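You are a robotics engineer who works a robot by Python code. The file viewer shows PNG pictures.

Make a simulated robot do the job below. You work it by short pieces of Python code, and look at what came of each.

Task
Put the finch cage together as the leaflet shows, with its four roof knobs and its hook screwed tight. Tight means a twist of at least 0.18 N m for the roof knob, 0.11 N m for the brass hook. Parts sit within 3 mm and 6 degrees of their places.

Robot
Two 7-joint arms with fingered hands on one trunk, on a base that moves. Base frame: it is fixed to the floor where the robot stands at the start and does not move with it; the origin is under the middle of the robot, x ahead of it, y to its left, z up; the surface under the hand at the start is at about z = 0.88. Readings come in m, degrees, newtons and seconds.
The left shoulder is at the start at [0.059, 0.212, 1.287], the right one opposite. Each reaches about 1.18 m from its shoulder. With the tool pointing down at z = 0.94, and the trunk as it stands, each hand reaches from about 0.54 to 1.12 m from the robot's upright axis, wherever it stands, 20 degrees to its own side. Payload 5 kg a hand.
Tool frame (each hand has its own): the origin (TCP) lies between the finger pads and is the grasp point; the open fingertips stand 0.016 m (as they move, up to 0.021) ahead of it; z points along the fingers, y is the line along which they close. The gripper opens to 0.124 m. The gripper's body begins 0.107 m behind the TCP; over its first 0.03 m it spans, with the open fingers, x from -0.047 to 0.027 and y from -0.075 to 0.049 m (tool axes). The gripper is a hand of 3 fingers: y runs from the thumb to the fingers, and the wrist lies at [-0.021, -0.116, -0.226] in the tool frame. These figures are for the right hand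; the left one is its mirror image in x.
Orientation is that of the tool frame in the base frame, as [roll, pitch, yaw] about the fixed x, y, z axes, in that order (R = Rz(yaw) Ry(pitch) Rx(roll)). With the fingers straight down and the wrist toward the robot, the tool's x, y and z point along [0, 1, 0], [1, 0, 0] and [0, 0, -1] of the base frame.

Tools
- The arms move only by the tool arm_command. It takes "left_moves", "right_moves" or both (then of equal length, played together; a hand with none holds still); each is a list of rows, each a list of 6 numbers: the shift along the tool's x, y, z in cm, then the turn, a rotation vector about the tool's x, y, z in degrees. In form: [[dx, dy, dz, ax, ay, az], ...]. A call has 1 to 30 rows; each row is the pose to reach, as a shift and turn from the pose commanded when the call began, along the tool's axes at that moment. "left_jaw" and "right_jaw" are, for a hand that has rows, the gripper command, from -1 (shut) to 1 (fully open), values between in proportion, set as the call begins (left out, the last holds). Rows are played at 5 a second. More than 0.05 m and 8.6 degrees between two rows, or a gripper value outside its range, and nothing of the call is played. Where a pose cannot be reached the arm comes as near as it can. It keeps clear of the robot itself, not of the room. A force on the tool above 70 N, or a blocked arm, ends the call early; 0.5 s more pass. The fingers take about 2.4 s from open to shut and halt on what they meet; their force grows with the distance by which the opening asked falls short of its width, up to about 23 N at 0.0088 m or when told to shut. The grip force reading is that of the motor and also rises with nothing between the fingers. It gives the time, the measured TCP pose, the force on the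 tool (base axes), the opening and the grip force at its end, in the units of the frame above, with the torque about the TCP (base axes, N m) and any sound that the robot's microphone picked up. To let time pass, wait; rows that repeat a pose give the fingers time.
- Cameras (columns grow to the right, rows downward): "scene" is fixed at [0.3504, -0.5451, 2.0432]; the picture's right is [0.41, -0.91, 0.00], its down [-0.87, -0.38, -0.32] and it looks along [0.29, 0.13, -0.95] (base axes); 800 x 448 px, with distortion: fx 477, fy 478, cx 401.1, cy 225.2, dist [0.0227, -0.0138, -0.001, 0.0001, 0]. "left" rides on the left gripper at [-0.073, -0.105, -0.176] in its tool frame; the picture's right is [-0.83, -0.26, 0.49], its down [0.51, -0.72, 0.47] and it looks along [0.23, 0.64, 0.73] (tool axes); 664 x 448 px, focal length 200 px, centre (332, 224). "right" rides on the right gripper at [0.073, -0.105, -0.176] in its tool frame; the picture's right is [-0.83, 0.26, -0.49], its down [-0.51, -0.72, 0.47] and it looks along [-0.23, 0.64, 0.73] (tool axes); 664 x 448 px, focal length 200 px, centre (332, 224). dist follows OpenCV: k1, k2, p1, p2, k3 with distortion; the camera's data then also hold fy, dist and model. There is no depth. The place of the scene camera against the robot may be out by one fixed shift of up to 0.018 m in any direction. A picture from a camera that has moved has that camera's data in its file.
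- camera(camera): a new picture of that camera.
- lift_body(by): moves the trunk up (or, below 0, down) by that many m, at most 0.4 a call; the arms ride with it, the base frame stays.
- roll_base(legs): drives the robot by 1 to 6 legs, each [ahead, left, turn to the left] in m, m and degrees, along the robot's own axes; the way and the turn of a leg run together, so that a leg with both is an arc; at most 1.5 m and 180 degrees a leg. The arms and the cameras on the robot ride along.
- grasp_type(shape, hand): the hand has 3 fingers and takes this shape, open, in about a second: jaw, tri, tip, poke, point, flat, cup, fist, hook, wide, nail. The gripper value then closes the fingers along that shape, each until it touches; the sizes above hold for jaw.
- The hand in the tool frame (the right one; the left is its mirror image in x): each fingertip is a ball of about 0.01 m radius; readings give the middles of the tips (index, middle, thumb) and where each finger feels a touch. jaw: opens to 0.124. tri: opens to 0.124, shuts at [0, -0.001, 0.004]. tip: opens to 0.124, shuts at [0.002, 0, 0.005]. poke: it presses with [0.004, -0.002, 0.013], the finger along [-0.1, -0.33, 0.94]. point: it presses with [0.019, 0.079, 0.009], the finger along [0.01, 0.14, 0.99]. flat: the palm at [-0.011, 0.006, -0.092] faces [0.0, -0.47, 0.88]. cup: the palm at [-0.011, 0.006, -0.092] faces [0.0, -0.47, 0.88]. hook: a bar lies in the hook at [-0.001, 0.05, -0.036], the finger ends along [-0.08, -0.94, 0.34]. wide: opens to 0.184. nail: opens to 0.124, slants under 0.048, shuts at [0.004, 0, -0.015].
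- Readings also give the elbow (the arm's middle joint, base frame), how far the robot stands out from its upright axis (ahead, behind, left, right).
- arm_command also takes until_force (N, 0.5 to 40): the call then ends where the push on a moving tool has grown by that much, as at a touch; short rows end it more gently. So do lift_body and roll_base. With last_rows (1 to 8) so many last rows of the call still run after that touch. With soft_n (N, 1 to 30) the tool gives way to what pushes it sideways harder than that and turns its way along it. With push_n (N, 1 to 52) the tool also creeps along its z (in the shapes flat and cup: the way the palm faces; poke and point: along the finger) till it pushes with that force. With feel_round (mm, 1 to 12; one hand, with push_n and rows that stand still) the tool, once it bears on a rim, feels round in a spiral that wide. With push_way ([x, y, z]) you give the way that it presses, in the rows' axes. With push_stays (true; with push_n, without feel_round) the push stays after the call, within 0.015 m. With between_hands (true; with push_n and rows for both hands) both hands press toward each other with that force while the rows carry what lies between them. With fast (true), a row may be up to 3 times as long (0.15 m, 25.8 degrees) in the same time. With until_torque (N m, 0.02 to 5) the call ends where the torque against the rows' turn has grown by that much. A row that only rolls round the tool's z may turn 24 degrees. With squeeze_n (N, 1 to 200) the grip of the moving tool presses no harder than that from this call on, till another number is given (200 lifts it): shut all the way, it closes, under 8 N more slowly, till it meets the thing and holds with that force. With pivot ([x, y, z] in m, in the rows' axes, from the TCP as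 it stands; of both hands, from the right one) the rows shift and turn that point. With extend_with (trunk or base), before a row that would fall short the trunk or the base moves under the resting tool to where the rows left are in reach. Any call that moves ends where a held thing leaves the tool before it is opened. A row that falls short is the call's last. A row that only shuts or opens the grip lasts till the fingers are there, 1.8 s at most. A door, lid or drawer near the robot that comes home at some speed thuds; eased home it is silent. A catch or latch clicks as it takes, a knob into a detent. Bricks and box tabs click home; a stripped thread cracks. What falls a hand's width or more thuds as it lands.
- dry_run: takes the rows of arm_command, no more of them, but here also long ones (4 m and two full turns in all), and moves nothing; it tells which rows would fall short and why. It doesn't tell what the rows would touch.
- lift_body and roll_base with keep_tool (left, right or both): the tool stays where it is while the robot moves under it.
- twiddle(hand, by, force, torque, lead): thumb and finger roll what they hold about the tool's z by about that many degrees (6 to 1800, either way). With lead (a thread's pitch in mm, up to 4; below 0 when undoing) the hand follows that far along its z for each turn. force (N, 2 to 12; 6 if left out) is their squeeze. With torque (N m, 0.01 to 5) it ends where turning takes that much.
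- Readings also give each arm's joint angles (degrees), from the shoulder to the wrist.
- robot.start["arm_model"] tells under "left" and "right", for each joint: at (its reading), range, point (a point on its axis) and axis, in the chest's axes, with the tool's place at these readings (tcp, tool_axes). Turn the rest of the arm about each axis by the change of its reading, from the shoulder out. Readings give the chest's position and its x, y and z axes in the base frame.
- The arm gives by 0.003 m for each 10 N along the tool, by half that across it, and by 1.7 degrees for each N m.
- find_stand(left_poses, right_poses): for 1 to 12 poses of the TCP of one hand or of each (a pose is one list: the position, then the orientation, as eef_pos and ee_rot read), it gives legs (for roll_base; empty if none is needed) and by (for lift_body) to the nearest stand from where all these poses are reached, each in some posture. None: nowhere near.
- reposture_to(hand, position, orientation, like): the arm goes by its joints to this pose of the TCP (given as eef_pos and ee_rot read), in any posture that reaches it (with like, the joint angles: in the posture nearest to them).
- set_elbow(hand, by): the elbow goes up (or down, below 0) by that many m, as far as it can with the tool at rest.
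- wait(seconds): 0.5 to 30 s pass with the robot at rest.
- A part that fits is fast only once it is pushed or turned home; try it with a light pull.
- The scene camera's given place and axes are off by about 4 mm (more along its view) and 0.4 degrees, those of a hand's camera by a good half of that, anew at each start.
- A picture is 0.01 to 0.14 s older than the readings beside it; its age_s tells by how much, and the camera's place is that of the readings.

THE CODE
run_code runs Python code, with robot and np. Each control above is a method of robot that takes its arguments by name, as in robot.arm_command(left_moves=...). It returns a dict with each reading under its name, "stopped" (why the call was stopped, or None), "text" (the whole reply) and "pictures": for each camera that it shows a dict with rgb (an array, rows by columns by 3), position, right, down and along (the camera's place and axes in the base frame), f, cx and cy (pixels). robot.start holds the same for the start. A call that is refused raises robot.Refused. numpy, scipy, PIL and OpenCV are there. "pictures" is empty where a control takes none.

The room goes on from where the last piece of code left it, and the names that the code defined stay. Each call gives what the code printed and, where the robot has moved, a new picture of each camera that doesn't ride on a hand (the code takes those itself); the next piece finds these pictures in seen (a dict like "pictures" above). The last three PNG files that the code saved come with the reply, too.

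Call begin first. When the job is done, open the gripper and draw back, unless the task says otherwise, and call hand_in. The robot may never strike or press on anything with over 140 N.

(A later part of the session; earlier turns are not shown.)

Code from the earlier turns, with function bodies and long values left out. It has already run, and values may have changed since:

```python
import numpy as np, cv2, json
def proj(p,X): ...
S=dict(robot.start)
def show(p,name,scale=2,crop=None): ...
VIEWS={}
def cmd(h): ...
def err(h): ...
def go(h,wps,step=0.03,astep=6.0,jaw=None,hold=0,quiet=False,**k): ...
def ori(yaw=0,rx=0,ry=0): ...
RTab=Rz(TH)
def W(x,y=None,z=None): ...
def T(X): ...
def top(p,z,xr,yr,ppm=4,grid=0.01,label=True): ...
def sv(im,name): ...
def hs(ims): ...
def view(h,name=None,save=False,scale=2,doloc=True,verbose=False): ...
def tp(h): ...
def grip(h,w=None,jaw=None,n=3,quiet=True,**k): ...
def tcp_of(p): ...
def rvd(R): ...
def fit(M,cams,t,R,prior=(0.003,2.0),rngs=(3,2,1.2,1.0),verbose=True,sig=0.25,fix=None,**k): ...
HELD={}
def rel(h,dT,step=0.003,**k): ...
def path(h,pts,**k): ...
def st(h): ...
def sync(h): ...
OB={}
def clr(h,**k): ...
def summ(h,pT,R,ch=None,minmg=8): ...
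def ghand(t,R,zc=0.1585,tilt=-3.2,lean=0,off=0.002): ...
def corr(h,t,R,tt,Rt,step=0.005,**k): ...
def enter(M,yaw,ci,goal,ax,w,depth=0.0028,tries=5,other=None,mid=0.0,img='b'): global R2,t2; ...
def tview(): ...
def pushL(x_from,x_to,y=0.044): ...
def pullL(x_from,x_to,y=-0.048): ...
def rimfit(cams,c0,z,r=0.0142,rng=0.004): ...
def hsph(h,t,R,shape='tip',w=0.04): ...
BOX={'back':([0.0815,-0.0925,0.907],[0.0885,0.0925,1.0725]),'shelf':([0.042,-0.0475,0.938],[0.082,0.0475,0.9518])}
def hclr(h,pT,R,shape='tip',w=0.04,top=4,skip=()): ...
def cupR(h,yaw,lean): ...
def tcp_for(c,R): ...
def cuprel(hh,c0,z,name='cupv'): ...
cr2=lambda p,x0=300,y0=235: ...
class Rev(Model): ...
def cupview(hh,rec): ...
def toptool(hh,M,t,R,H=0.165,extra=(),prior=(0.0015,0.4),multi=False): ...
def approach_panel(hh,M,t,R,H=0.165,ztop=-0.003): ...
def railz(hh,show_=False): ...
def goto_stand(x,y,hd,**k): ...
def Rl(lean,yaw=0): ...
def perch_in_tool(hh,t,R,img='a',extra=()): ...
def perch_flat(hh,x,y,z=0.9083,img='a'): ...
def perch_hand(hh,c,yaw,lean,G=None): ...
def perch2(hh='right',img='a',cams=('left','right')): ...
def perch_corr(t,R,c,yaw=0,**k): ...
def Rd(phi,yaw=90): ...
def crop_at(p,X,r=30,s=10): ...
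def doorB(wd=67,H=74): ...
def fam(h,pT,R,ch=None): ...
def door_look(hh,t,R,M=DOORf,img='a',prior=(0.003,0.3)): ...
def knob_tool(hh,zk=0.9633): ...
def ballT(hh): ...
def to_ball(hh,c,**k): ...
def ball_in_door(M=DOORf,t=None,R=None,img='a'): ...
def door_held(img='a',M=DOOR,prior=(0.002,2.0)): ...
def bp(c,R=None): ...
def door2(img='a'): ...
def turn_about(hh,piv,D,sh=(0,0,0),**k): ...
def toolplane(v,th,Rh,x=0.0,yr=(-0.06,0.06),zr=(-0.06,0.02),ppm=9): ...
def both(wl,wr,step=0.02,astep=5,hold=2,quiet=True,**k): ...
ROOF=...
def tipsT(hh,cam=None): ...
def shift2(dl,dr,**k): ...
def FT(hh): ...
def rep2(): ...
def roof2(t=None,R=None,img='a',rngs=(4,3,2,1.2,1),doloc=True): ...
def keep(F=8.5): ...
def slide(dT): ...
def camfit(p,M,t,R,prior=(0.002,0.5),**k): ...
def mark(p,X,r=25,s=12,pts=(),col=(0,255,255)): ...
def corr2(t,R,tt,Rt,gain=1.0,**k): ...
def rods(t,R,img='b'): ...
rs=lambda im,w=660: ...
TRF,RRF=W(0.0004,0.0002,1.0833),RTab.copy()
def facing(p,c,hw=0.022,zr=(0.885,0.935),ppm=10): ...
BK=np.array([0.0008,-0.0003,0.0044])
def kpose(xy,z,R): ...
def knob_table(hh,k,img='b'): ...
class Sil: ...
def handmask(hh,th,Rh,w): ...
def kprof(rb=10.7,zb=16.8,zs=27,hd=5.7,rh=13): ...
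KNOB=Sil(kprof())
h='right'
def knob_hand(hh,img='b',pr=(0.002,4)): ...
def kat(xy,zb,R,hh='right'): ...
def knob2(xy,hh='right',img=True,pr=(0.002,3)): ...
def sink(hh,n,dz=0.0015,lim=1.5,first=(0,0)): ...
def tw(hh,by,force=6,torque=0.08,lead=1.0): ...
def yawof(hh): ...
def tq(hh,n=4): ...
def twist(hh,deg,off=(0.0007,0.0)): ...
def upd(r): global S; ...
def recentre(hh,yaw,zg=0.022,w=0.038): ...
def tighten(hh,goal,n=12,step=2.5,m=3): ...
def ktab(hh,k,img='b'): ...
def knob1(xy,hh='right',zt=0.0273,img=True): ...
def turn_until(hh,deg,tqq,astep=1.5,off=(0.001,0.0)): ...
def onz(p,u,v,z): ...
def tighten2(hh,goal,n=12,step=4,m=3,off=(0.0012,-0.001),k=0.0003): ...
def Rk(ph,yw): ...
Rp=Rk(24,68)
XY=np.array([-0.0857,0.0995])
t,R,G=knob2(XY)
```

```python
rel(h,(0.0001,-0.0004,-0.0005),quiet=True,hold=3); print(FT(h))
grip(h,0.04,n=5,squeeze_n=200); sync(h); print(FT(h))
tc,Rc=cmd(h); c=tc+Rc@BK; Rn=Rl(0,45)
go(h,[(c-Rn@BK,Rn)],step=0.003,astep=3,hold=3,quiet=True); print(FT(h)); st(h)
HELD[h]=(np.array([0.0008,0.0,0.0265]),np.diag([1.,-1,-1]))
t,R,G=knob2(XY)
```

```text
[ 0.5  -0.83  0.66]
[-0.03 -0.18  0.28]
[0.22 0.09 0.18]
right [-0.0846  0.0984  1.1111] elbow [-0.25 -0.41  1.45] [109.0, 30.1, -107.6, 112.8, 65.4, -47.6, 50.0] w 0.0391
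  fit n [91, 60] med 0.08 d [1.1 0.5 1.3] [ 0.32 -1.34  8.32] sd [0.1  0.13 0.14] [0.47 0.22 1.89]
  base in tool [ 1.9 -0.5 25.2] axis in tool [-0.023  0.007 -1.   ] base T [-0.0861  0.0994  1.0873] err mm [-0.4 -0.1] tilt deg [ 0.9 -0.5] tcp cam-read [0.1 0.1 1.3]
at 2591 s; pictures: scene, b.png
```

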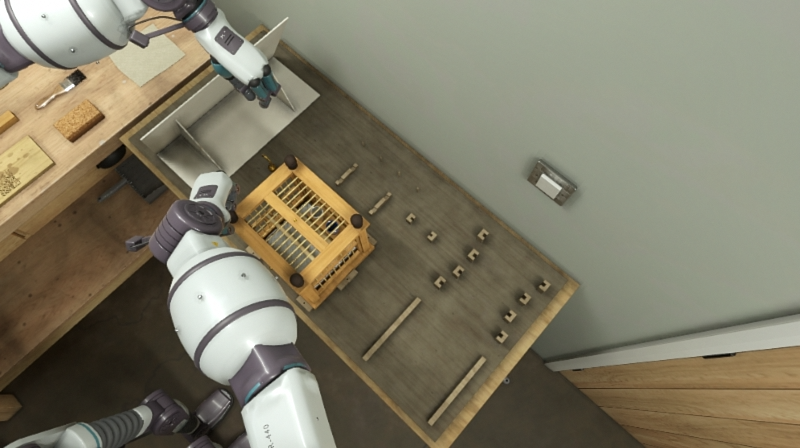

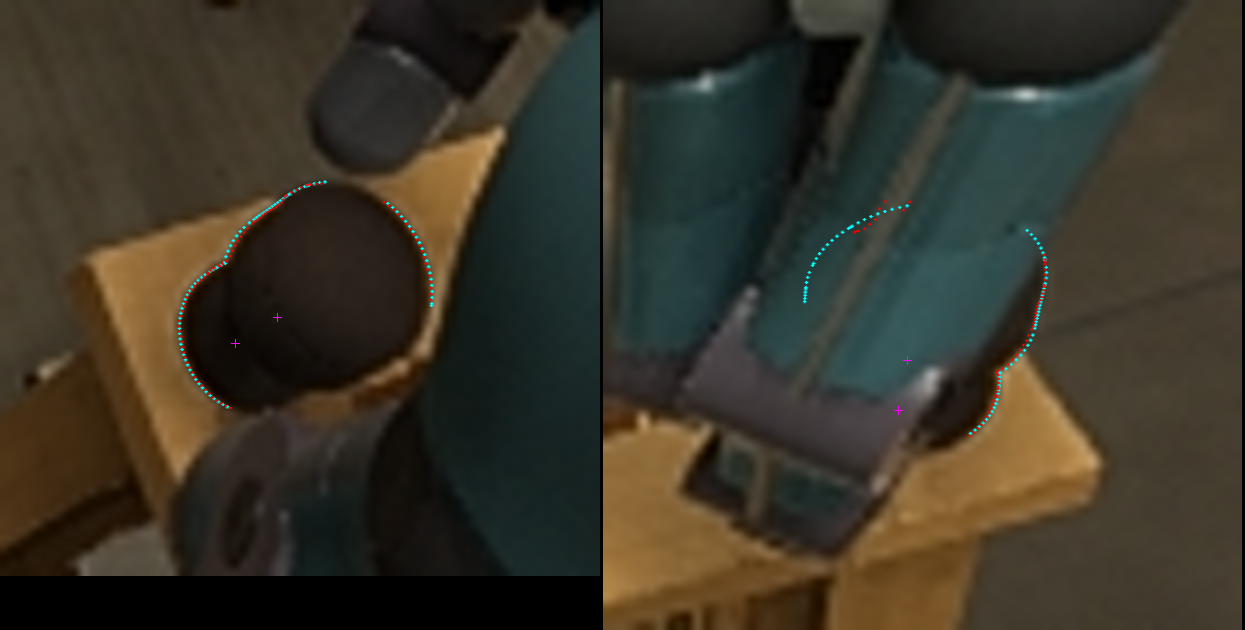

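```python
tc,Rc=cmd(h); Rn=Rl(0,58)
go(h,[(tc+Rc@np.array([0.0009,-0.0002,-0.0008]),Rn)],step=0.003,astep=3,hold=3,quiet=True)
r=grip(h,jaw=-1,n=8,squeeze_n=7); print(S['right_touch'],S['right_gripper_width'],S['right_grip_force'],FT(h))
sink(h,3,dz=0.0006,lim=1.5)
f=FT(h); print(f)
if np.hypot(f[0],f[1])>1.2: rel(h,(f[0]*0.0003,f[1]*0.0003,0),quiet=True,hold=3); print(FT(h))
r=tw(h,1200)
t2,R2,G2=knob2(XY); print(yawof(h))
```

```text
[[0.001, 0.0127, 0.0057], None, [0.0006, -0.0121, 0.004]] 0.0194 6.9 [0.4  0.71 0.16]
0 [-0.0852  0.0995  1.1123] [-0.0844  0.1006  1.1121] [ 0.96  0.98 -0.21] 0.0194
1 [-0.0852  0.0995  1.1117] [-0.0844  0.1007  1.1119] [0.83 0.3  2.04] 0.0194
[0.83 0.3  2.04]
['time: 2661.0', 'right_wrist_force: [0.6, 0.1, -0.2]', 'right_ft_torque: [0.01, -0.03, 0.02]', 'right_gripper_width: 0.0258', 'fingers rolled: 1079.0', 'strokes: 26', 'stopped: the twist at the wrist rose to the torque asked for'] [-0.0835  0.1004  1.107 ] the twist at the wrist rose to the torque asked for
  fit n [61, 64] med 0.07 d [-0.6  0.1  2. ] [-0.9  -0.63 -0.46] sd [0.06 0.13 0.14] [0.49 0.23 3.06]
  base in tool [ 0.2 -0.1 24.5] axis in tool [-0.011 -0.016 -1.   ] base T [-0.0855  0.0996  1.0836] err mm [0.2 0.1] tilt deg [-0.  -1.4] tcp cam-read [-1.7 -1.   1. ]
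42.1
at 2661 s; pictures: scene, b.png
```

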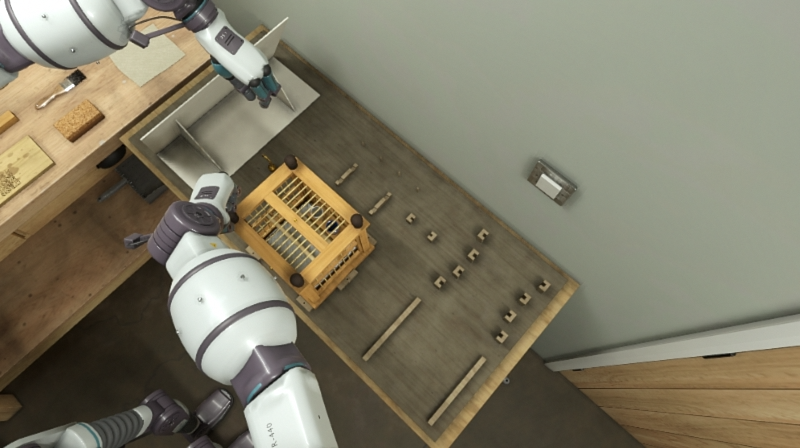

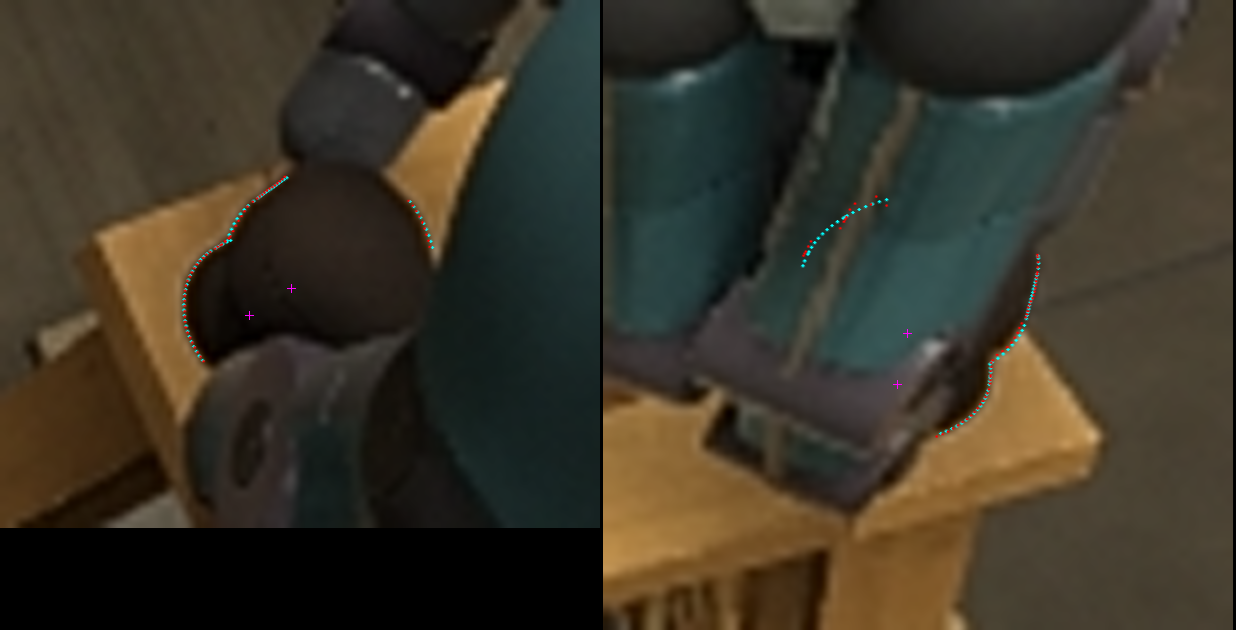

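```python
def recentre1(hh,yaw,xy,zb=1.0834,zg=0.022,w=0.038):
    grip(hh,w,n=4,squeeze_n=200); sync(hh)
    tc,Rc=cmd(hh); Rn=Rl(0,yaw); go(hh,[(tc+np.array([0,0,0.001]),Rn)],step=0.003,astep=4,hold=3,quiet=True)
    for it in range(2):
        p=camfit(view(hh),ROOF,TRF,RRF); th,Rh=tcp_of(p); KNOB.mask=handmask(hh,th,Rh,S[hh+'_gripper_width'])
        t,R=fit(KNOB,[p],W(xy[0],xy[1],zb),RTab,prior=(np.array([0.002,0.002,0.00002]),0.02),need=None,verbose=False)
        d=T(t)+[0,0,zg]-T(th+Rh@(BK+[0.0003,0,0])); print('  knob',T(t),'d',np.round(d*1000,1))
        if it==0 or np.abs(d).max()>0.0012: rel(hh,np.clip(d,-0.004,0.004),quiet=True,hold=3)
recentre1(h,98,XY)
r=grip(h,jaw=-1,n=6,squeeze_n=200); print(S['right_touch'],S['right_gripper_width'],S['right_grip_force'],tq(h))
tighten2(h,0.245,n=18,step=4.5); st(h)
```

```text
knob [-0.0852  0.0995  1.0834] d [ 0.5 -0.5  0.3]
  knob [-0.0857  0.098   1.0834] d [-1.8 -2.6  5.9]
[[0.0, 0.0159, 0.0036], None, [0.0006, -0.0096, 0.003]] 0.0235 22.7 (array([0.027, 0.022, 0.015]), array([-1.5, -0.2,  0. ]))
0 93.8 [0.09 0.08 0.08 0.09] 0.085 [-0.   0.5 -0.2] 0.0233 22.8 touch x [0.001, None, -0.0004] tips x 0.0024 0.0
1 89.3 [0.15 0.13 0.15 0.13] 0.14 [1.3 0.1 0.2] 0.0229 23.2 touch x [0.0005, None, 0.0003] tips x 0.0024 0.0001
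2 84.8 [0.18 0.19 0.18 0.18] 0.182 [-0.5  2.1 -0.1] 0.023 23.0 touch x [0.002, None, 0.0012] tips x 0.0024 0.0008
3 80.4 [0.15 0.18 0.17 0.15] 0.162 [2.1 2.  0.2] 0.023 23.2 touch x [0.0012, None, 0.0009] tips x 0.0024 0.0008
4 76.0 [0.21 0.18 0.17 0.16] 0.18 [-0.2 -0.8  0.2] 0.0227 22.6 touch x [0.0023, None, 0.0009] tips x 0.0024 0.0008
5 71.6 [0.15 0.18 0.18 0.15] 0.165 [-1.4  2.  -0. ] 0.0227 22.6 touch x [0.0022, None, 0.0009] tips x 0.0024 0.0008
6 66.7 [0.17 0.22 0.18 0.17] 0.185 [-0.3  0.4  0.1] 0.0227 22.7 touch x [0.0019, None, 0.0011] tips x 0.0024 0.0008
7 62.3 [0.22 0.19 0.23 0.16] 0.2 [-1.2 -0.2  0. ] 0.0226 23.1 touch x [0.0022, None, 0.0008] tips x 0.0024 0.0009
8 57.9 [0.17 0.2  0.17 0.19] 0.182 [-2.7  1.6 -0.3] 0.0228 22.6 touch x [0.0008, None, 0.0001] tips x 0.0024 0.0002
9 53.4 [0.15 0.18 0.13 0.12] 0.145 [-3.   2.1  0.5] 0.0229 23.2 touch x [0.0011, None, 0.0016] tips x 0.0024 0.0017
10 48.8 [0.17 0.17 0.11 0.12] 0.143 [-3.1  2.1 -0.1] 0.0229 23.3 touch x [-0.0002, None, 0.0008] tips x 0.0018 0.0006
11 44.3 [0.21 0.13 0.18 0.16] 0.17 [-2.2  4.2  0. ] 0.0229 22.6 touch x [0.0, None, -0.0014] tips x 0.0018 0.0001
12 39.7 [0.1  0.04 0.03 0.02] 0.048 [-3.1  3.4 -0. ] 0.0228 23.1 touch x [0.0, None, -0.0001] tips x 0.0033 0.0031
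13 35.0 [0.07 0.08 0.06 0.05] 0.065 [-1.7  3.5 -0. ] 0.0224 23.1 touch x [0.0003, None, -0.0013] tips x 0.0033 0.0013
14 30.6 [0.15 0.11 0.02 0.02] 0.075 [-2.2  6.5  0.1] 0.0192 23.1 touch x [0.0003, None, -0.0001] tips x 0.0026 0.004
15 25.8 [0.01 0.02 0.03 0.02] 0.02 [-5.5  6.3  0.6] 0.0009 23.2 touch x [None, None, None] tips x 0.004 0.0025
right [-0.0938  0.1062  1.1148] elbow [-0.24 -0.39  1.45] [109.7, 26.9, -107.6, 116.0, 56.8, -60.2, 76.5] w 0.0009
at 2716 s; pictures: scene
```

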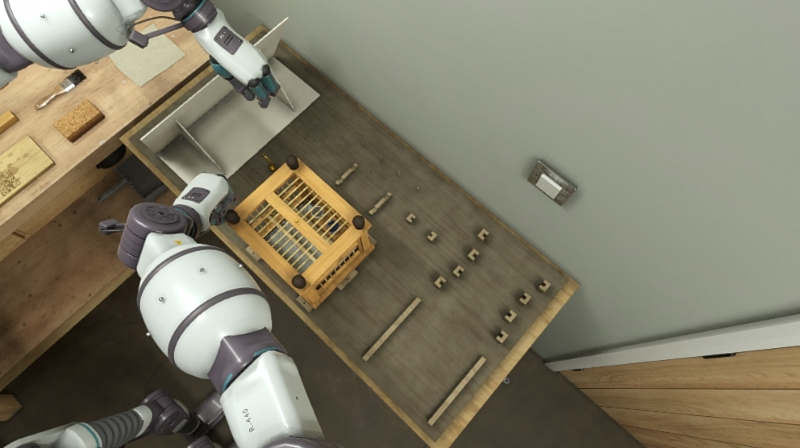

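```python
for i in range(10):
    f=FT(h); n_=np.hypot(f[0],f[1])
    if n_<0.6: break
    rel(h,(f[0]/n_*0.0015,f[1]/n_*0.0015,0),quiet=True,hold=3); print(tp(h),FT(h),S['right_gripper_width'])
p=view(h); show(p,'a',2); q=view('left'); show(q,'b',2)
```

```text
[-0.0936  0.1071  1.1125] [-4.29  5.35 -0.82] 0.0008
[-0.0936  0.1075  1.1125] [-3.65  3.57 -1.96] 0.0007
[-0.0952  0.1108  1.1137] [-3.21  3.76 -2.06] 0.0007
[-0.0956  0.1089  1.1133] [-1.82  4.44 -2.22] 0.0007
[-0.0964  0.1107  1.1139] [-2.31  4.25 -1.73] 0.0007
[-0.0959  0.1114  1.1136] [-0.97  2.49 -1.19] 0.0007
[-0.0962  0.1112  1.1126] [-0.72  0.78  0.19] 0.0007
   !! stopped in row 3 (right hand) the held thing left the tool; the commanded pose is now the measured one
t=2723.7 stop=stopped in row 3 (right hand): the held thing left the tool; the commanded pose is now the measured one pos=[0.4917, -0.0623, 1.1124] rot=[179.9, -0.1, 97.3] F=[0.1, 0.8, -0.1] T=[0.0, 0.0, 0.0] w=0.0016 gf=23.3
   > left_mean force: [0.73, -0.62, 0.22]
   > right_mean force: [-0.84, 0.67, 0.34]
   > right joints allow a turn about the tool's z of: [110.0, -220.0]
   > stopped in row 3 (right hand): the held thing left the tool; the commanded pose is now the measured one
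   err [-1.2 -0.8 -0. ] [ 0.11 -0.09 -0.22]
[-0.0979  0.1121  1.1124] [-1.01  0.37  0.34] 0.0016
[-0.0999  0.1122  1.113 ] [ 0.05 -0.05 -0.22] 0.0001
at 2725 s; pictures: scene, a.png, b.png
```

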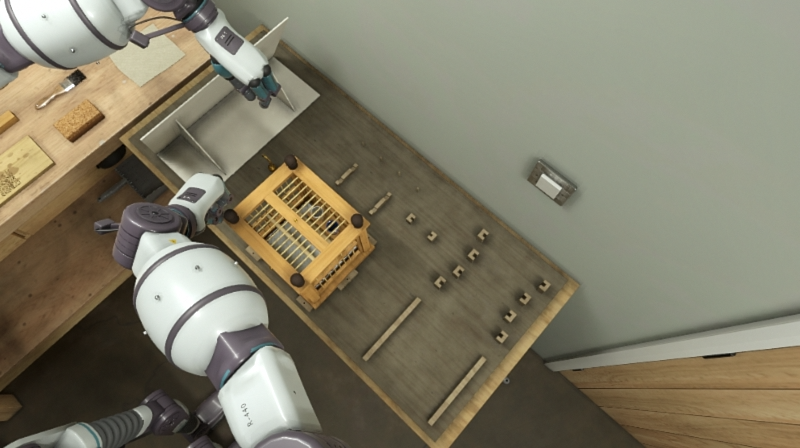

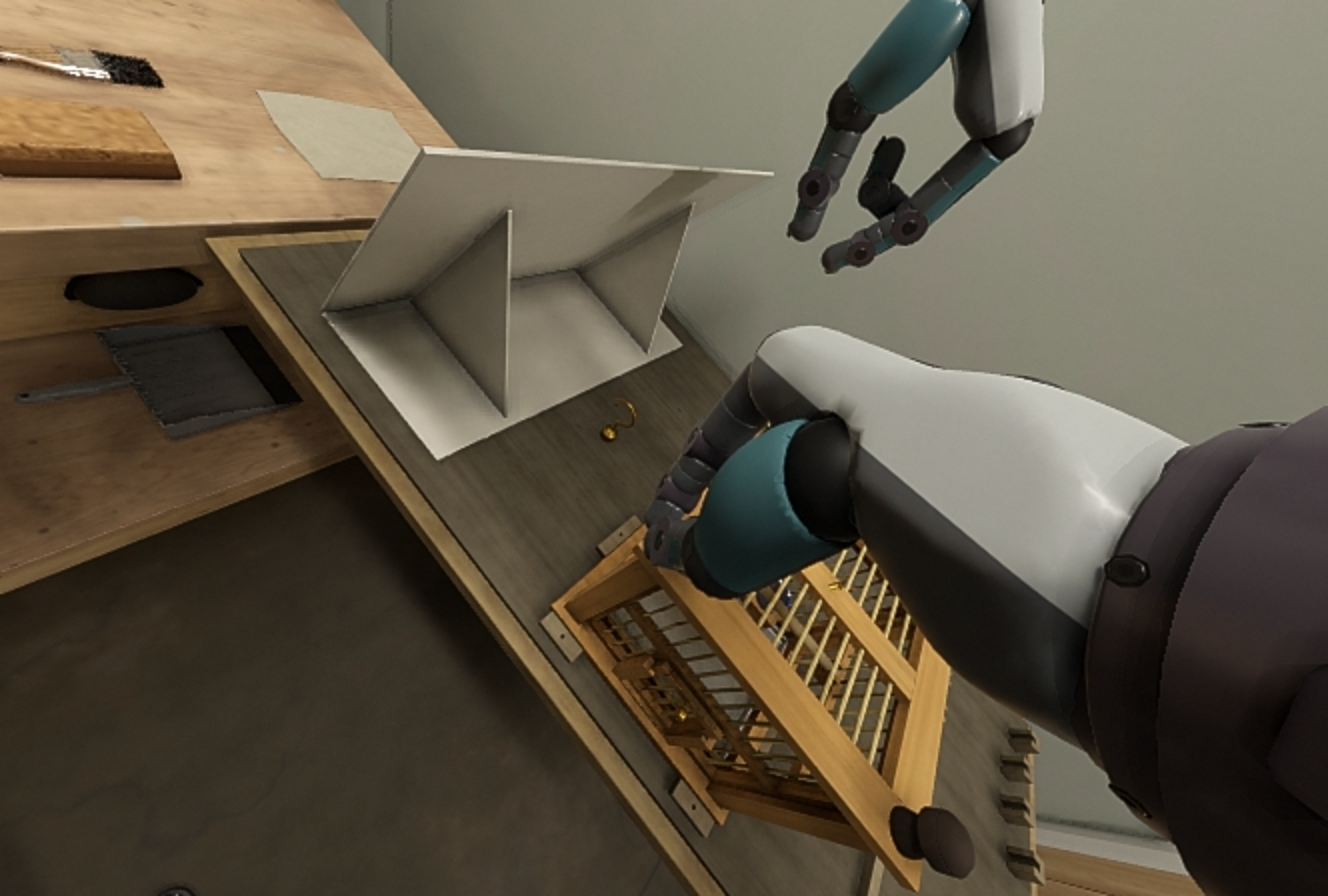

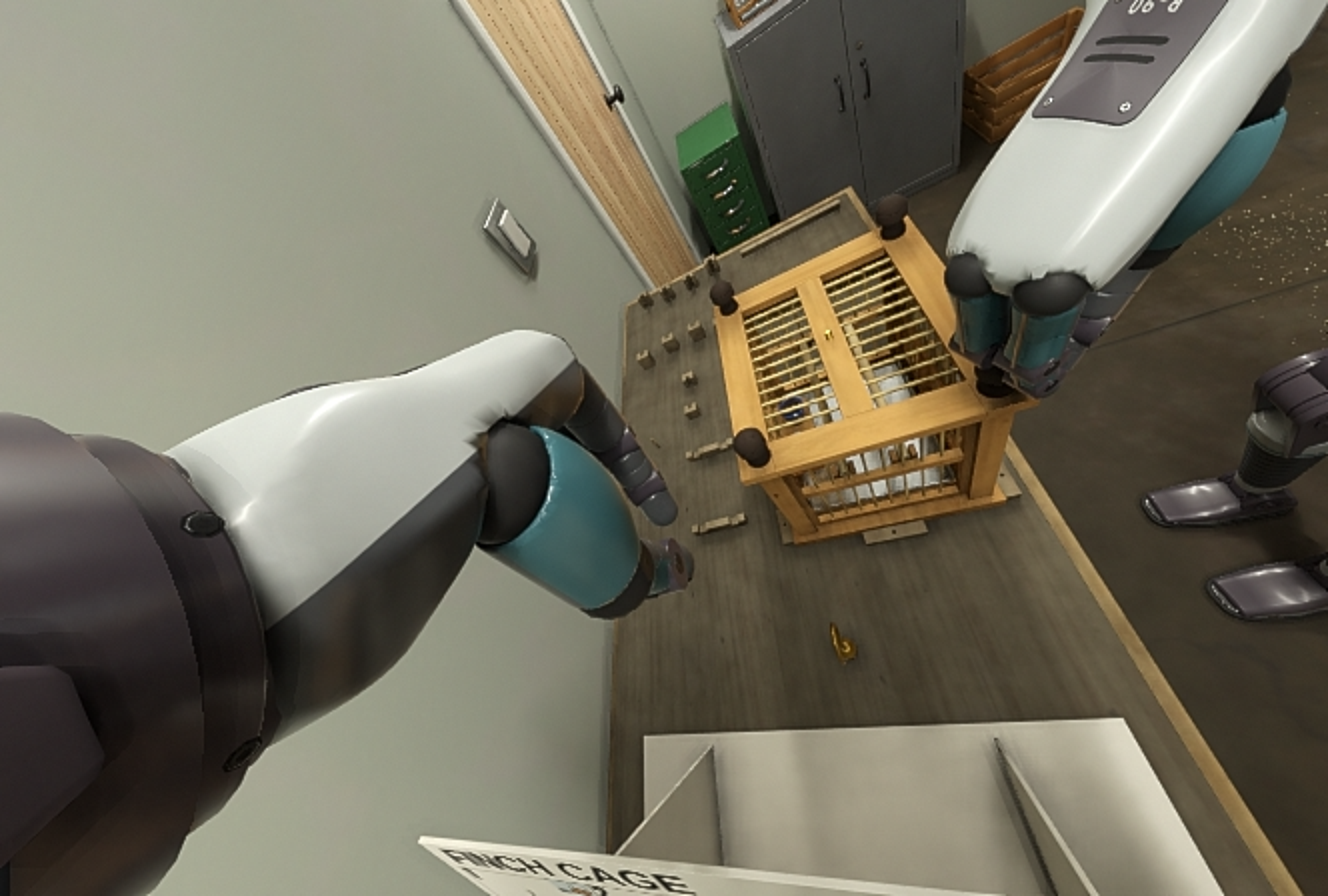

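```python
sync(h); rel(h,(-0.004,0.004,0),quiet=True)
grip(h,0.042,n=6,squeeze_n=200); print(FT(h))
rel(h,(0,0,0.03),step=0.006,quiet=True)
Rn=Rl(0,60)
path(h,[((-0.0852,0.0995,1.143),Rn)],step=0.005,astep=4)
p=view(h); q=view('left'); print(p.get('nloc'),q.get('nloc'))
for c in (p,q):
    t_,R_=fit(ROOF,[c],TRF,RRF,prior=(0.003,1.0)); print(T(t_),rvd(RTab.T@R_))
path(h,[((-0.0852,0.0995,1.1093),Rn)],step=0.004,until_force=3,hold=3); print(FT(h),tp(h))
HELD[h]=(np.array([0.0008,0.0,0.0265]),np.diag([1.,-1,-1]))
t2,R2,G2=knob2(XY); t1,R1,G1=knob1(XY,zt=0.0265)
```

```text
[-0.01  0.1   0.  ]
2 3
  fit n [295] med 0.11 d [ 0.9  0.1 -1.2] [-0.21 -0.23 -0.19] sd [0.15 0.11 0.21] [0.1  0.07 0.07]
[0.0013 0.0003 1.0821] [-0.2124 -0.231  -0.1944]
  fit n [454] med 0.11 d [ 0.8 -0.9 -0.5] [-0.05  0.07 -0.05] sd [0.05 0.13 0.15] [0.05 0.08 0.03]
[ 0.0012 -0.0007  1.0828] [-0.0474  0.0726 -0.0535]
[ 0.51  0.24 -0.22] [-0.0837  0.1024  1.1086]
  fit n [99, 38] med 0.12 d [-1.5  0.9 -0.5] [ 1.14 -1.26 10.25] sd [0.12 0.18 0.23] [0.58 0.42 1.67]
  base in tool [-0.7 -0.9 27. ] axis in tool [-0.02   0.022 -1.   ] base T [-0.0858  0.0995  1.0832] err mm [-0.1 -0. ] tilt deg [1.7 0.3] tcp cam-read [-2.3 -1.9  1.6]
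  mono: base in tool [-0.9 -0.8 26.5] base T [-0.0856  0.0994  1.0837] err mm [ 0.1 -0.1] tilt [-0.3 -0.8] tcp cam-read [-2.3 -1.9  1.6]
at 2735 s; pictures: scene, b.png, a.png
```

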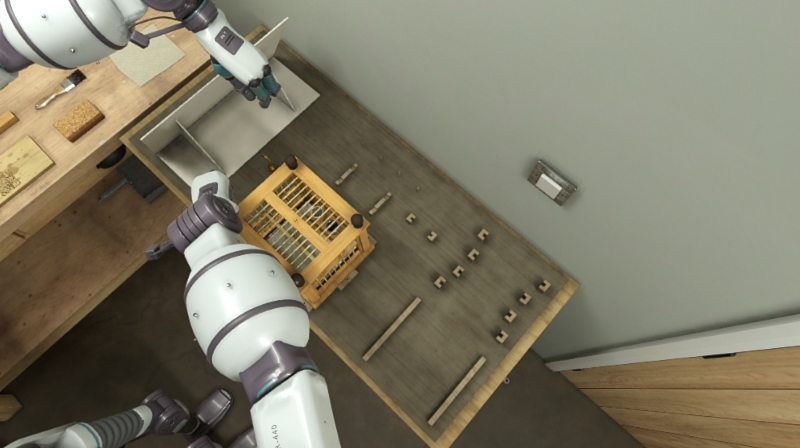

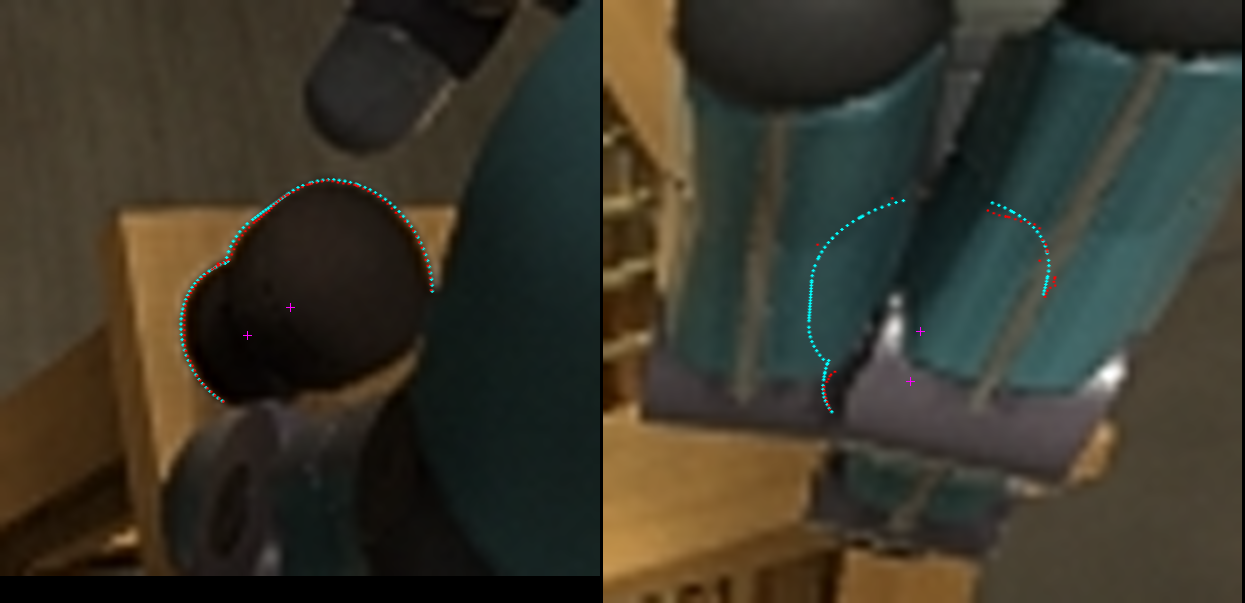

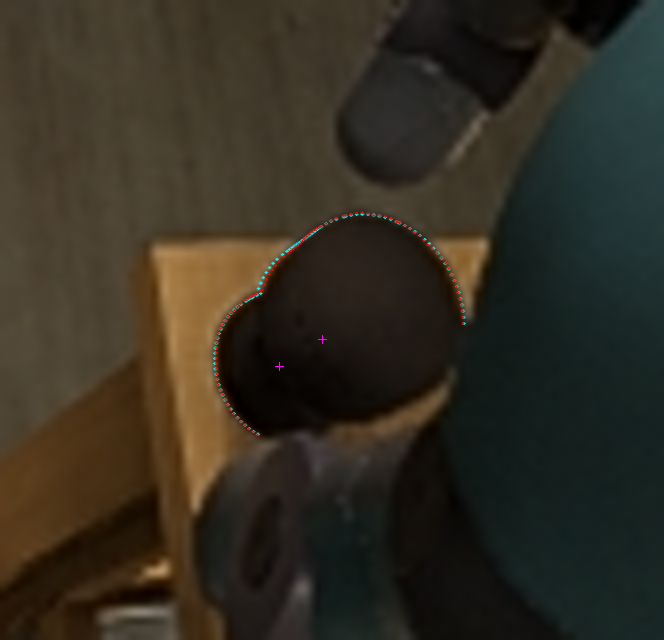

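```python
tc,Rc=cmd(h); go(h,[(tc+Rc@np.array([-0.0026,-0.0006,0.0003]),Rc)],step=0.003,hold=3,quiet=True)
t1,R1,G1=knob1(XY,zt=0.0263,img=False)
r=grip(h,jaw=-1,n=6,squeeze_n=200); print(S['right_touch'],S['right_gripper_width'],S['right_grip_force'],tq(h))
tighten2(h,0.245,n=8,step=4,off=(0.0015,-0.0003),k=0.00015); st(h)
```

```text
mono: base in tool [ 1.7  0.2 26.3] base T [-0.0854  0.0992  1.083 ] err mm [ 0.3 -0.3] tilt [ 0.5 -0. ] tcp cam-read [-0.9 -1.5  2.2]
[[0.0034, 0.0114, 0.0053], None, [0.0008, -0.0127, 0.0033]] 0.0216 22.8 (array([ 0.002, -0.031, -0.038]), array([ 1.3, -2.2,  0.1]))
0 56.4 [0.09 0.08 0.09 0.11] 0.092 [-1.4 -1.5 -2.7] 0.0208 23.2 touch x [0.0034, None, 0.0022] tips x 0.0044 0.0012
1 52.7 [0.17 0.17 0.21 0.18] 0.182 [ 3.5 -0.2 -0.1] 0.0207 23.2 touch x [0.0002, None, 0.0013] tips x 0.0024 0.0001
2 48.6 [0.22 0.25 0.24 0.23] 0.235 [ 0.2  3.1 -0.5] 0.0207 22.7 touch x [0.0013, None, 0.0027] tips x 0.0024 0.0012
3 44.6 [0.25 0.24 0.24 0.26] 0.248 [-0.7  0.5 -3.2] 0.0207 22.8 touch x [0.0011, None, 0.0018] tips x 0.0024 0.0012
right [-0.0831  0.099   1.1076] elbow [-0.26 -0.41  1.44] [108.6, 30.1, -107.9, 112.4, 65.4, -47.3, 50.6] w 0.0207
at 2752 s; pictures: scene
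```

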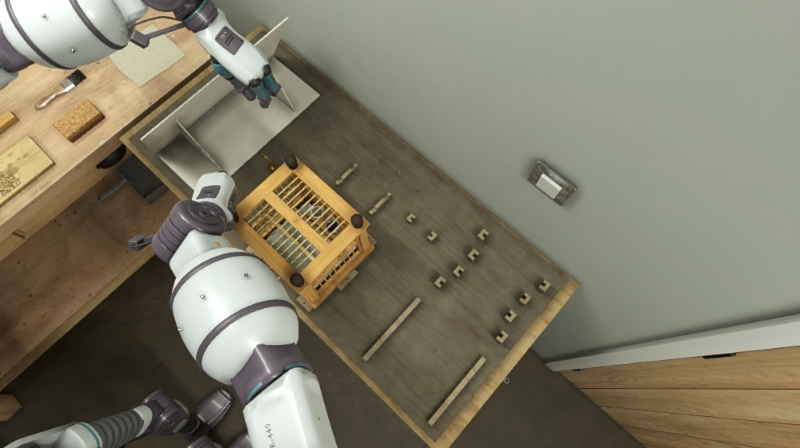

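```python
grip(h,0.042,n=6,squeeze_n=200); sync(h); print(tq(h,2))
rel(h,(0,0,0.07),step=0.01,quiet=True)
BOX['knobNL']=([-0.098,0.087,1.083],[-0.072,0.113,1.118])
p1=view('right','hk1'); p2=view('left','hk2')
a,_=crop_at(p1,(0.078,0.229,0.925),30,10); b,_=crop_at(p2,(0.078,0.229,0.925),30,10)
sv(hs([a,b]),'a'); print(p1.get('nloc'),p2.get('nloc'),list(VIEWS.keys())[:200])
```

```text
(array([ 0.009,  0.003, -0.01 ]), array([ 0.1,  0.2, -0.2]))
2 3 ['La', 'Lb', 'Lc', 'Ld', 'Ra', 'Rb', 'Rc', 'Rd', 'Re', 'left0', 'right0', 'Rf', 'Rg', 'Ri', 'Rj', 'Rk', 'Rl', 'Rm', 'Rn', 'Ro', 'Le', 'Lf', 'Lg', 'Lh', 'Li', 'Lj', 'Lk', 'Ll', 'Lm', 'h', 'left', 'right', 'last_right', 'Rp', 'C1', 'C2', 'C3', 'C4', 'C5', 'C6', 'T1', 'T2', 'r.png', 'l.png', 'r', 'l', 't1', 'k1', 'k2', 'k3', 'k4', 'k5', 'k6', 'k7', 'shelfL', 'c1', 'b1', 'b2', 'w1', 'w2', 'cupv', 'cr1', 'cr2', 'cr3', 'cr4', 'pe1', 'fr1', 'fr2', 'fr3', 'do1', 'do2', 'do3', 'ro1', 'rf_l', 'rf_r', 'kn1', 'kn2', 'kn3', 'k1g', 'kh', 'kl', 'kp', 'kq', 'hk1', 'hk2']
at 2758 s; pictures: scene, a.png
```

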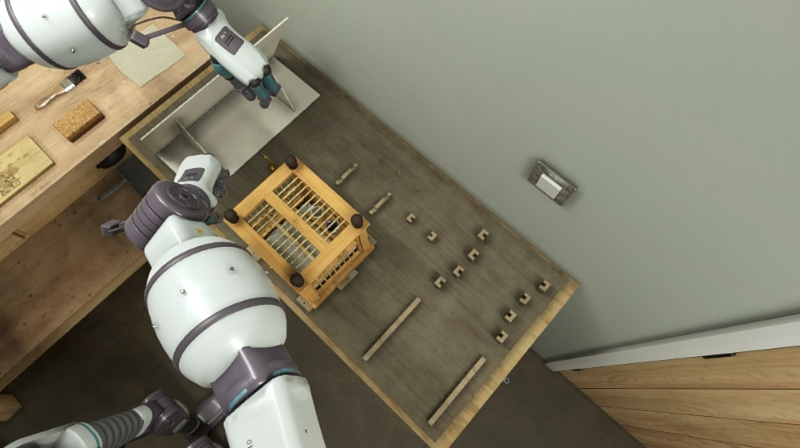

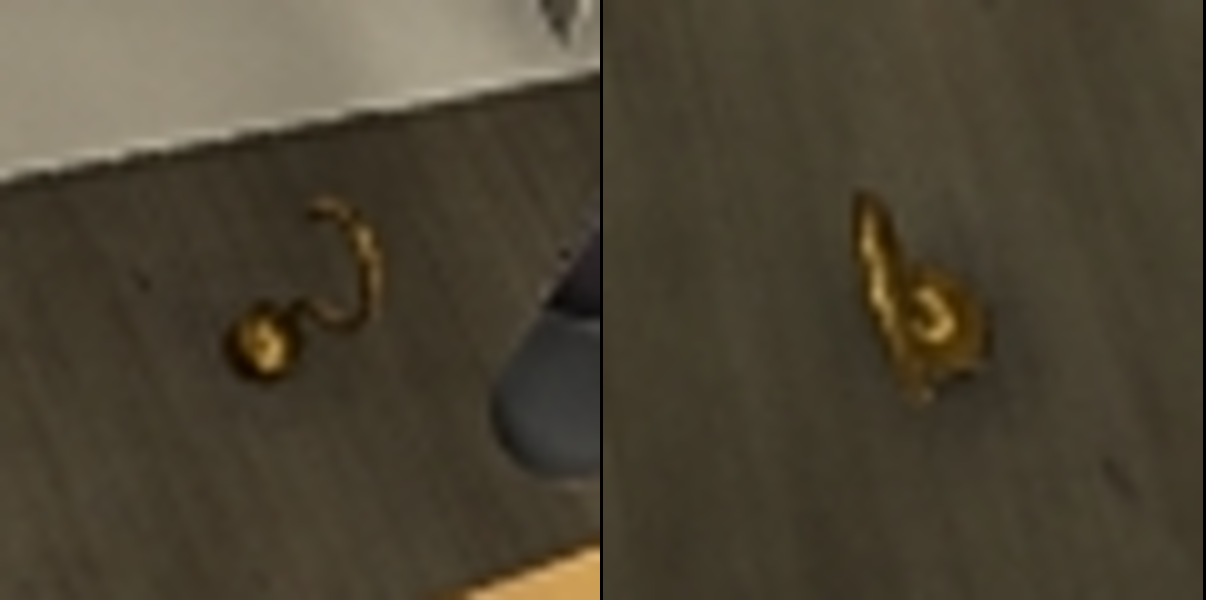

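```python
path('right',[((-0.06,-0.05,1.2),Rl(0,45)),((-0.04,-0.17,1.2),Rl(0,45))],step=0.02); st('right')
print({k_:(np.round(v.min(0),3),np.round(v.max(0),3)) for k_,v in OB.items() if 'leaf' in k_ or 'guss' in k_})
L='left'
for yw in (-10,-25,-40):
    for q_ in ((0.02,0.22,1.0),(0.078,0.229,1.0),(0.078,0.229,0.965)):
        print(yw,q_,hclr(L,q_,ori(yw),'tip',0.02,top=2),summ(L,q_,ori(yw)))
```

```text
right [-0.0404 -0.1699  1.1969] elbow [-0.41 -0.59  1.45] [115.5, 58.3, -105.8, 111.6, 92.5, -49.1, 9.7] w 0.0422
{'leaflet': (array([-0.099,  0.344,  0.899]), array([0.332, 0.489, 1.163])), 'gusset': (array([-0.02 ,  0.305,  0.896]), array([0.236, 0.375, 1.086]))}
-10 (0.02, 0.22, 1.0) [(0.0445, 'wrist', 'leaflet'), (0.0595, 'cam', 'knobNL')] elbow z 1.04..1.46 best (1.31, 37, 4, (0.034, 'wrist', 'leaflet'), 0.143)
-10 (0.078, 0.229, 1.0) [(0.0367, 'wrist', 'leaflet'), (0.0691, 'cam', 'knobNL')] elbow z 1.21..1.47 best (1.31, 47, 4, (0.026, 'wrist', 'leaflet'), 0.139)
-10 (0.078, 0.229, 0.965) [(0.0205, 'wrist', 'leaflet'), (0.0491, 'cam', 'knobNL')] elbow z 1.34..1.44 best (1.39, 26, 3, (0.015, 'fore1', 'leaflet'), 0.143)
-25 (0.02, 0.22, 1.0) [(0.0236, 'wrist', 'leaflet'), (0.0583, 'index', 'roof')] elbow z 1.15..1.45 best (1.25, 40, 4, (0.015, 'wrist', 'leaflet'), 0.121)
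-25 (0.078, 0.229, 1.0) [(0.0168, 'wrist', 'leaflet'), (0.0592, 'palmB', 'leaflet')] elbow z 1.25..1.45 best (1.25, 50, 4, (0.007, 'wrist', 'leaflet'), 0.114)
-25 (0.078, 0.229, 0.965) [(-0.0046, 'wrist', 'leaflet'), (0.0662, 'index', 'roof')] none; best (1.01, 11, 2, (-0.004, 'wrist', 'leaflet'), -0.004)
-40 (0.02, 0.22, 1.0) [(0.0086, 'wrist', 'leaflet'), (0.0516, 'index', 'roof')] none; best (1.02, 6, 2, (-0.001, 'wrist', 'leaflet'), -0.037)
-40 (0.078, 0.229, 1.0) [(0.0023, 'wrist', 'leaflet'), (0.0511, 'palmB', 'leaflet')] none; best (1.01, 15, 6, (-0.008, 'wrist', 'leaflet'), -0.01)
-40 (0.078, 0.229, 0.965) [(-0.023, 'wrist', 'leaflet'), (0.0546, 'cam', 'leaflet')] none; best (1.0, 22, 6, (-0.023, 'wrist', 'leaflet'), 0.005)
at 2762 s; pictures: scene
```

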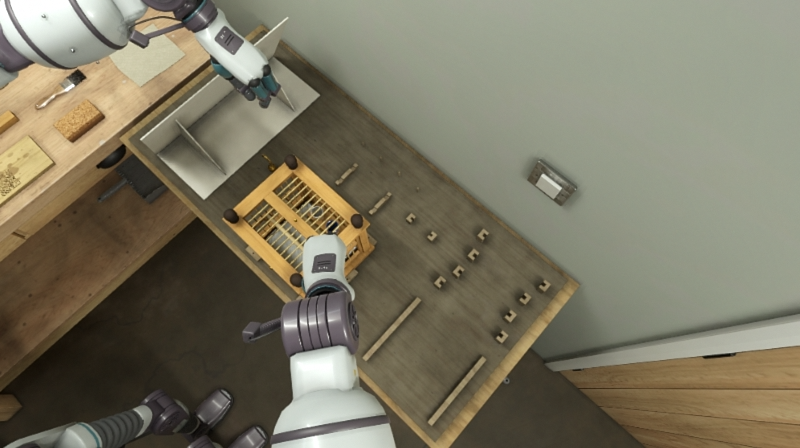

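```python
ims=[]
for n_ in VIEWS:
    p=VIEWS[n_]
    if 'position' not in p: continue
    d=W(0.078,0.229,0.93)-p['position']; u,v=proj(p,W(0.078,0.229,0.93)[None])[0]
    if d@p['along']>0 and 20<u<644 and 20<v<428 and np.linalg.norm(d)<0.42:
        dT=RTab.T@d; print(n_,round(np.linalg.norm(d),3),'az',round(np.degrees(np.arctan2(dT[1],dT[0]))),'el',round(np.degrees(np.arcsin(-dT[2]/np.linalg.norm(d)))),round(u),round(v),'px/mm',round(0.2/(d@p['along']),2),p.get('nloc'))
```

```text
T1 0.277 az 112 el 58 24 253 px/mm 1.33 None
T2 0.299 az 106 el 39 91 254 px/mm 1.05 None
r.png 0.324 az 102 el 31 286 120 px/mm 0.71 2
k5 0.282 az 133 el 88 475 361 px/mm 1.0 6
k6 0.282 az 131 el 88 475 361 px/mm 0.99 6
shelfL 0.304 az 130 el 89 475 361 px/mm 0.92 5
b1 0.386 az 1 el 52 319 275 px/mm 0.54 8
cupv 0.34 az -1 el 24 371 177 px/mm 0.61 None
kl 0.397 az 32 el 74 405 389 px/mm 0.68 2
at 2762 s; pictures: none, as the robot has not moved
```

```python
c=(0.078,0.229)
ims=[facing(VIEWS[n_],c,0.032,(0.88,0.98),6) for n_ in ('b1','cupv','T2','r.png')]
sv(hs(ims),'a')
def gam(im,g=0.6): return (255*(im/255.)**g).astype(np.uint8)
sv(hs([gam(top(VIEWS[n_],z,(0.048,0.108),(0.199,0.259),ppm=10)) for n_,z in (('k5',0.94),('k5',0.90))]),'b')
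```

```text
at 2762 s; pictures: a.png, b.png
```

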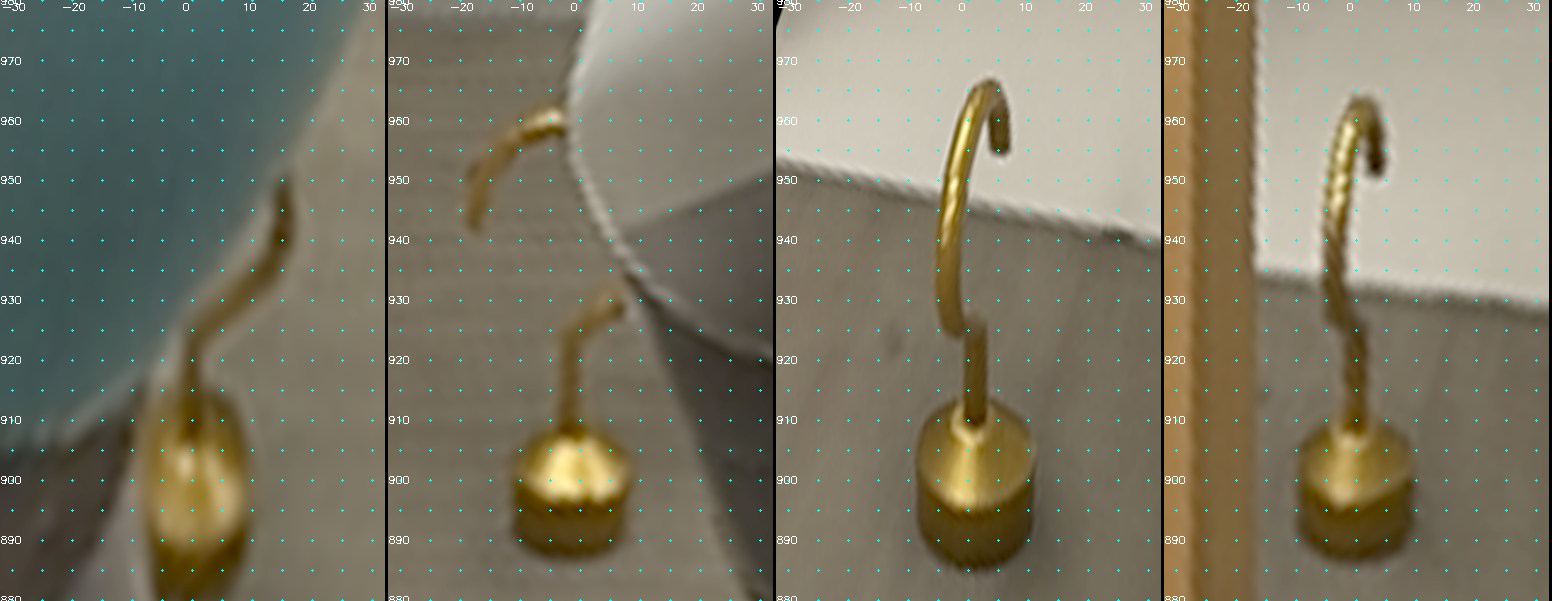

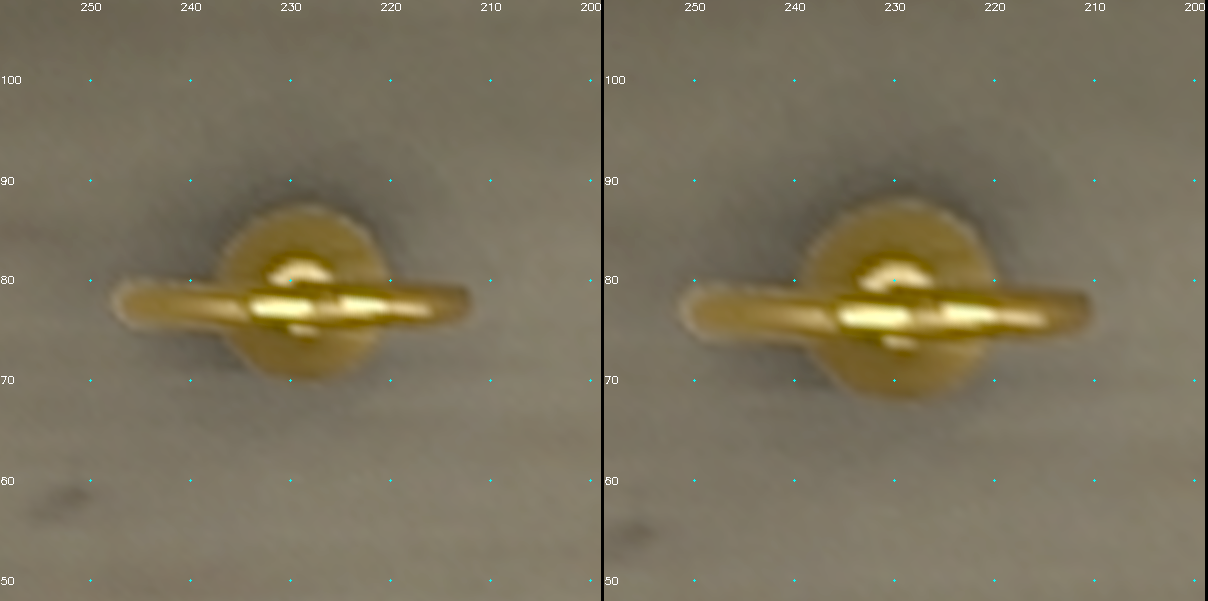

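```python
for nm_,xy_ in (('FR',(0.085,-0.1)),('FL',(0.085,0.1)),('NR',(-0.085,-0.1)),('NL',(-0.085,0.1))):
    OB['knob'+nm_]=np.array([[xy_[0]+0.013*np.cos(a),xy_[1]+0.013*np.sin(a),z] for a in np.arange(0,6.28,0.78) for z in (1.1,1.116)])
print(OB['roof'].shape,OB['roof'][0],OB['leaflet'][0])
HK=np.array([0.0778,0.2295,0.9595])
for hh in ('right','left'):
    for ln in (0,8,15):
        R_=ori(0,rx=ln); q_=T(W(HK)-R_@BK)
        print(hh,ln,(RTab.T@R_)[:,2].round(2),hclr(hh,q_,R_,'tip',0.02,top=2),summ(hh,q_,R_))
```

```text
(255, 3) [-0.103 -0.118  1.083] [0.3319 0.348  1.1632]
right 0 [ 0. -0. -1.] [(0.0196, 'cam', 'leaflet'), (0.0657, 'wrist', 'knobNL')] elbow z 1.24..1.42 best (1.24, 26, 2, (0.014, 'cam', 'leaflet'), 0.157)
right 8 [ 0.    0.14 -0.99] [(0.0397, 'wrist', 'knobNL'), (0.0433, 'cam', 'leaflet')] elbow z 1.17..1.46 best (1.29, 29, 2, (0.033, 'wrist', 'roof'), 0.16)
right 15 [ 0.    0.26 -0.97] [(0.0185, 'wrist', 'knobNL'), (0.0239, 'wrist', 'roof')] elbow z 1.21..1.45 best (1.28, 32, 2, (0.013, 'wrist', 'roof'), 0.16)
left 0 [ 0. -0. -1.] [(0.0385, 'cam', 'knobNL'), (0.0395, 'wrist', 'leaflet')] elbow z 1.03..1.45 best (1.4, 23, 3, (0.027, 'fore1', 'leaflet'), 0.152)
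left 8 [ 0.    0.14 -0.99] [(0.0201, 'cam', 'knobNL'), (0.0279, 'cam', 'roof')] elbow z 1.04..1.42 best (1.37, 33, 3, (0.019, 'cam', 'knobNL'), 0.153)
left 15 [ 0.    0.26 -0.97] [(0.0133, 'cam', 'roof'), (0.0142, 'cam', 'knobNL')] elbow z 1.05..1.44 best (1.05, 28, 6, (0.008, 'cam', 'roof'), 0.108)
at 2762 s; pictures: none, as the robot has not moved
```

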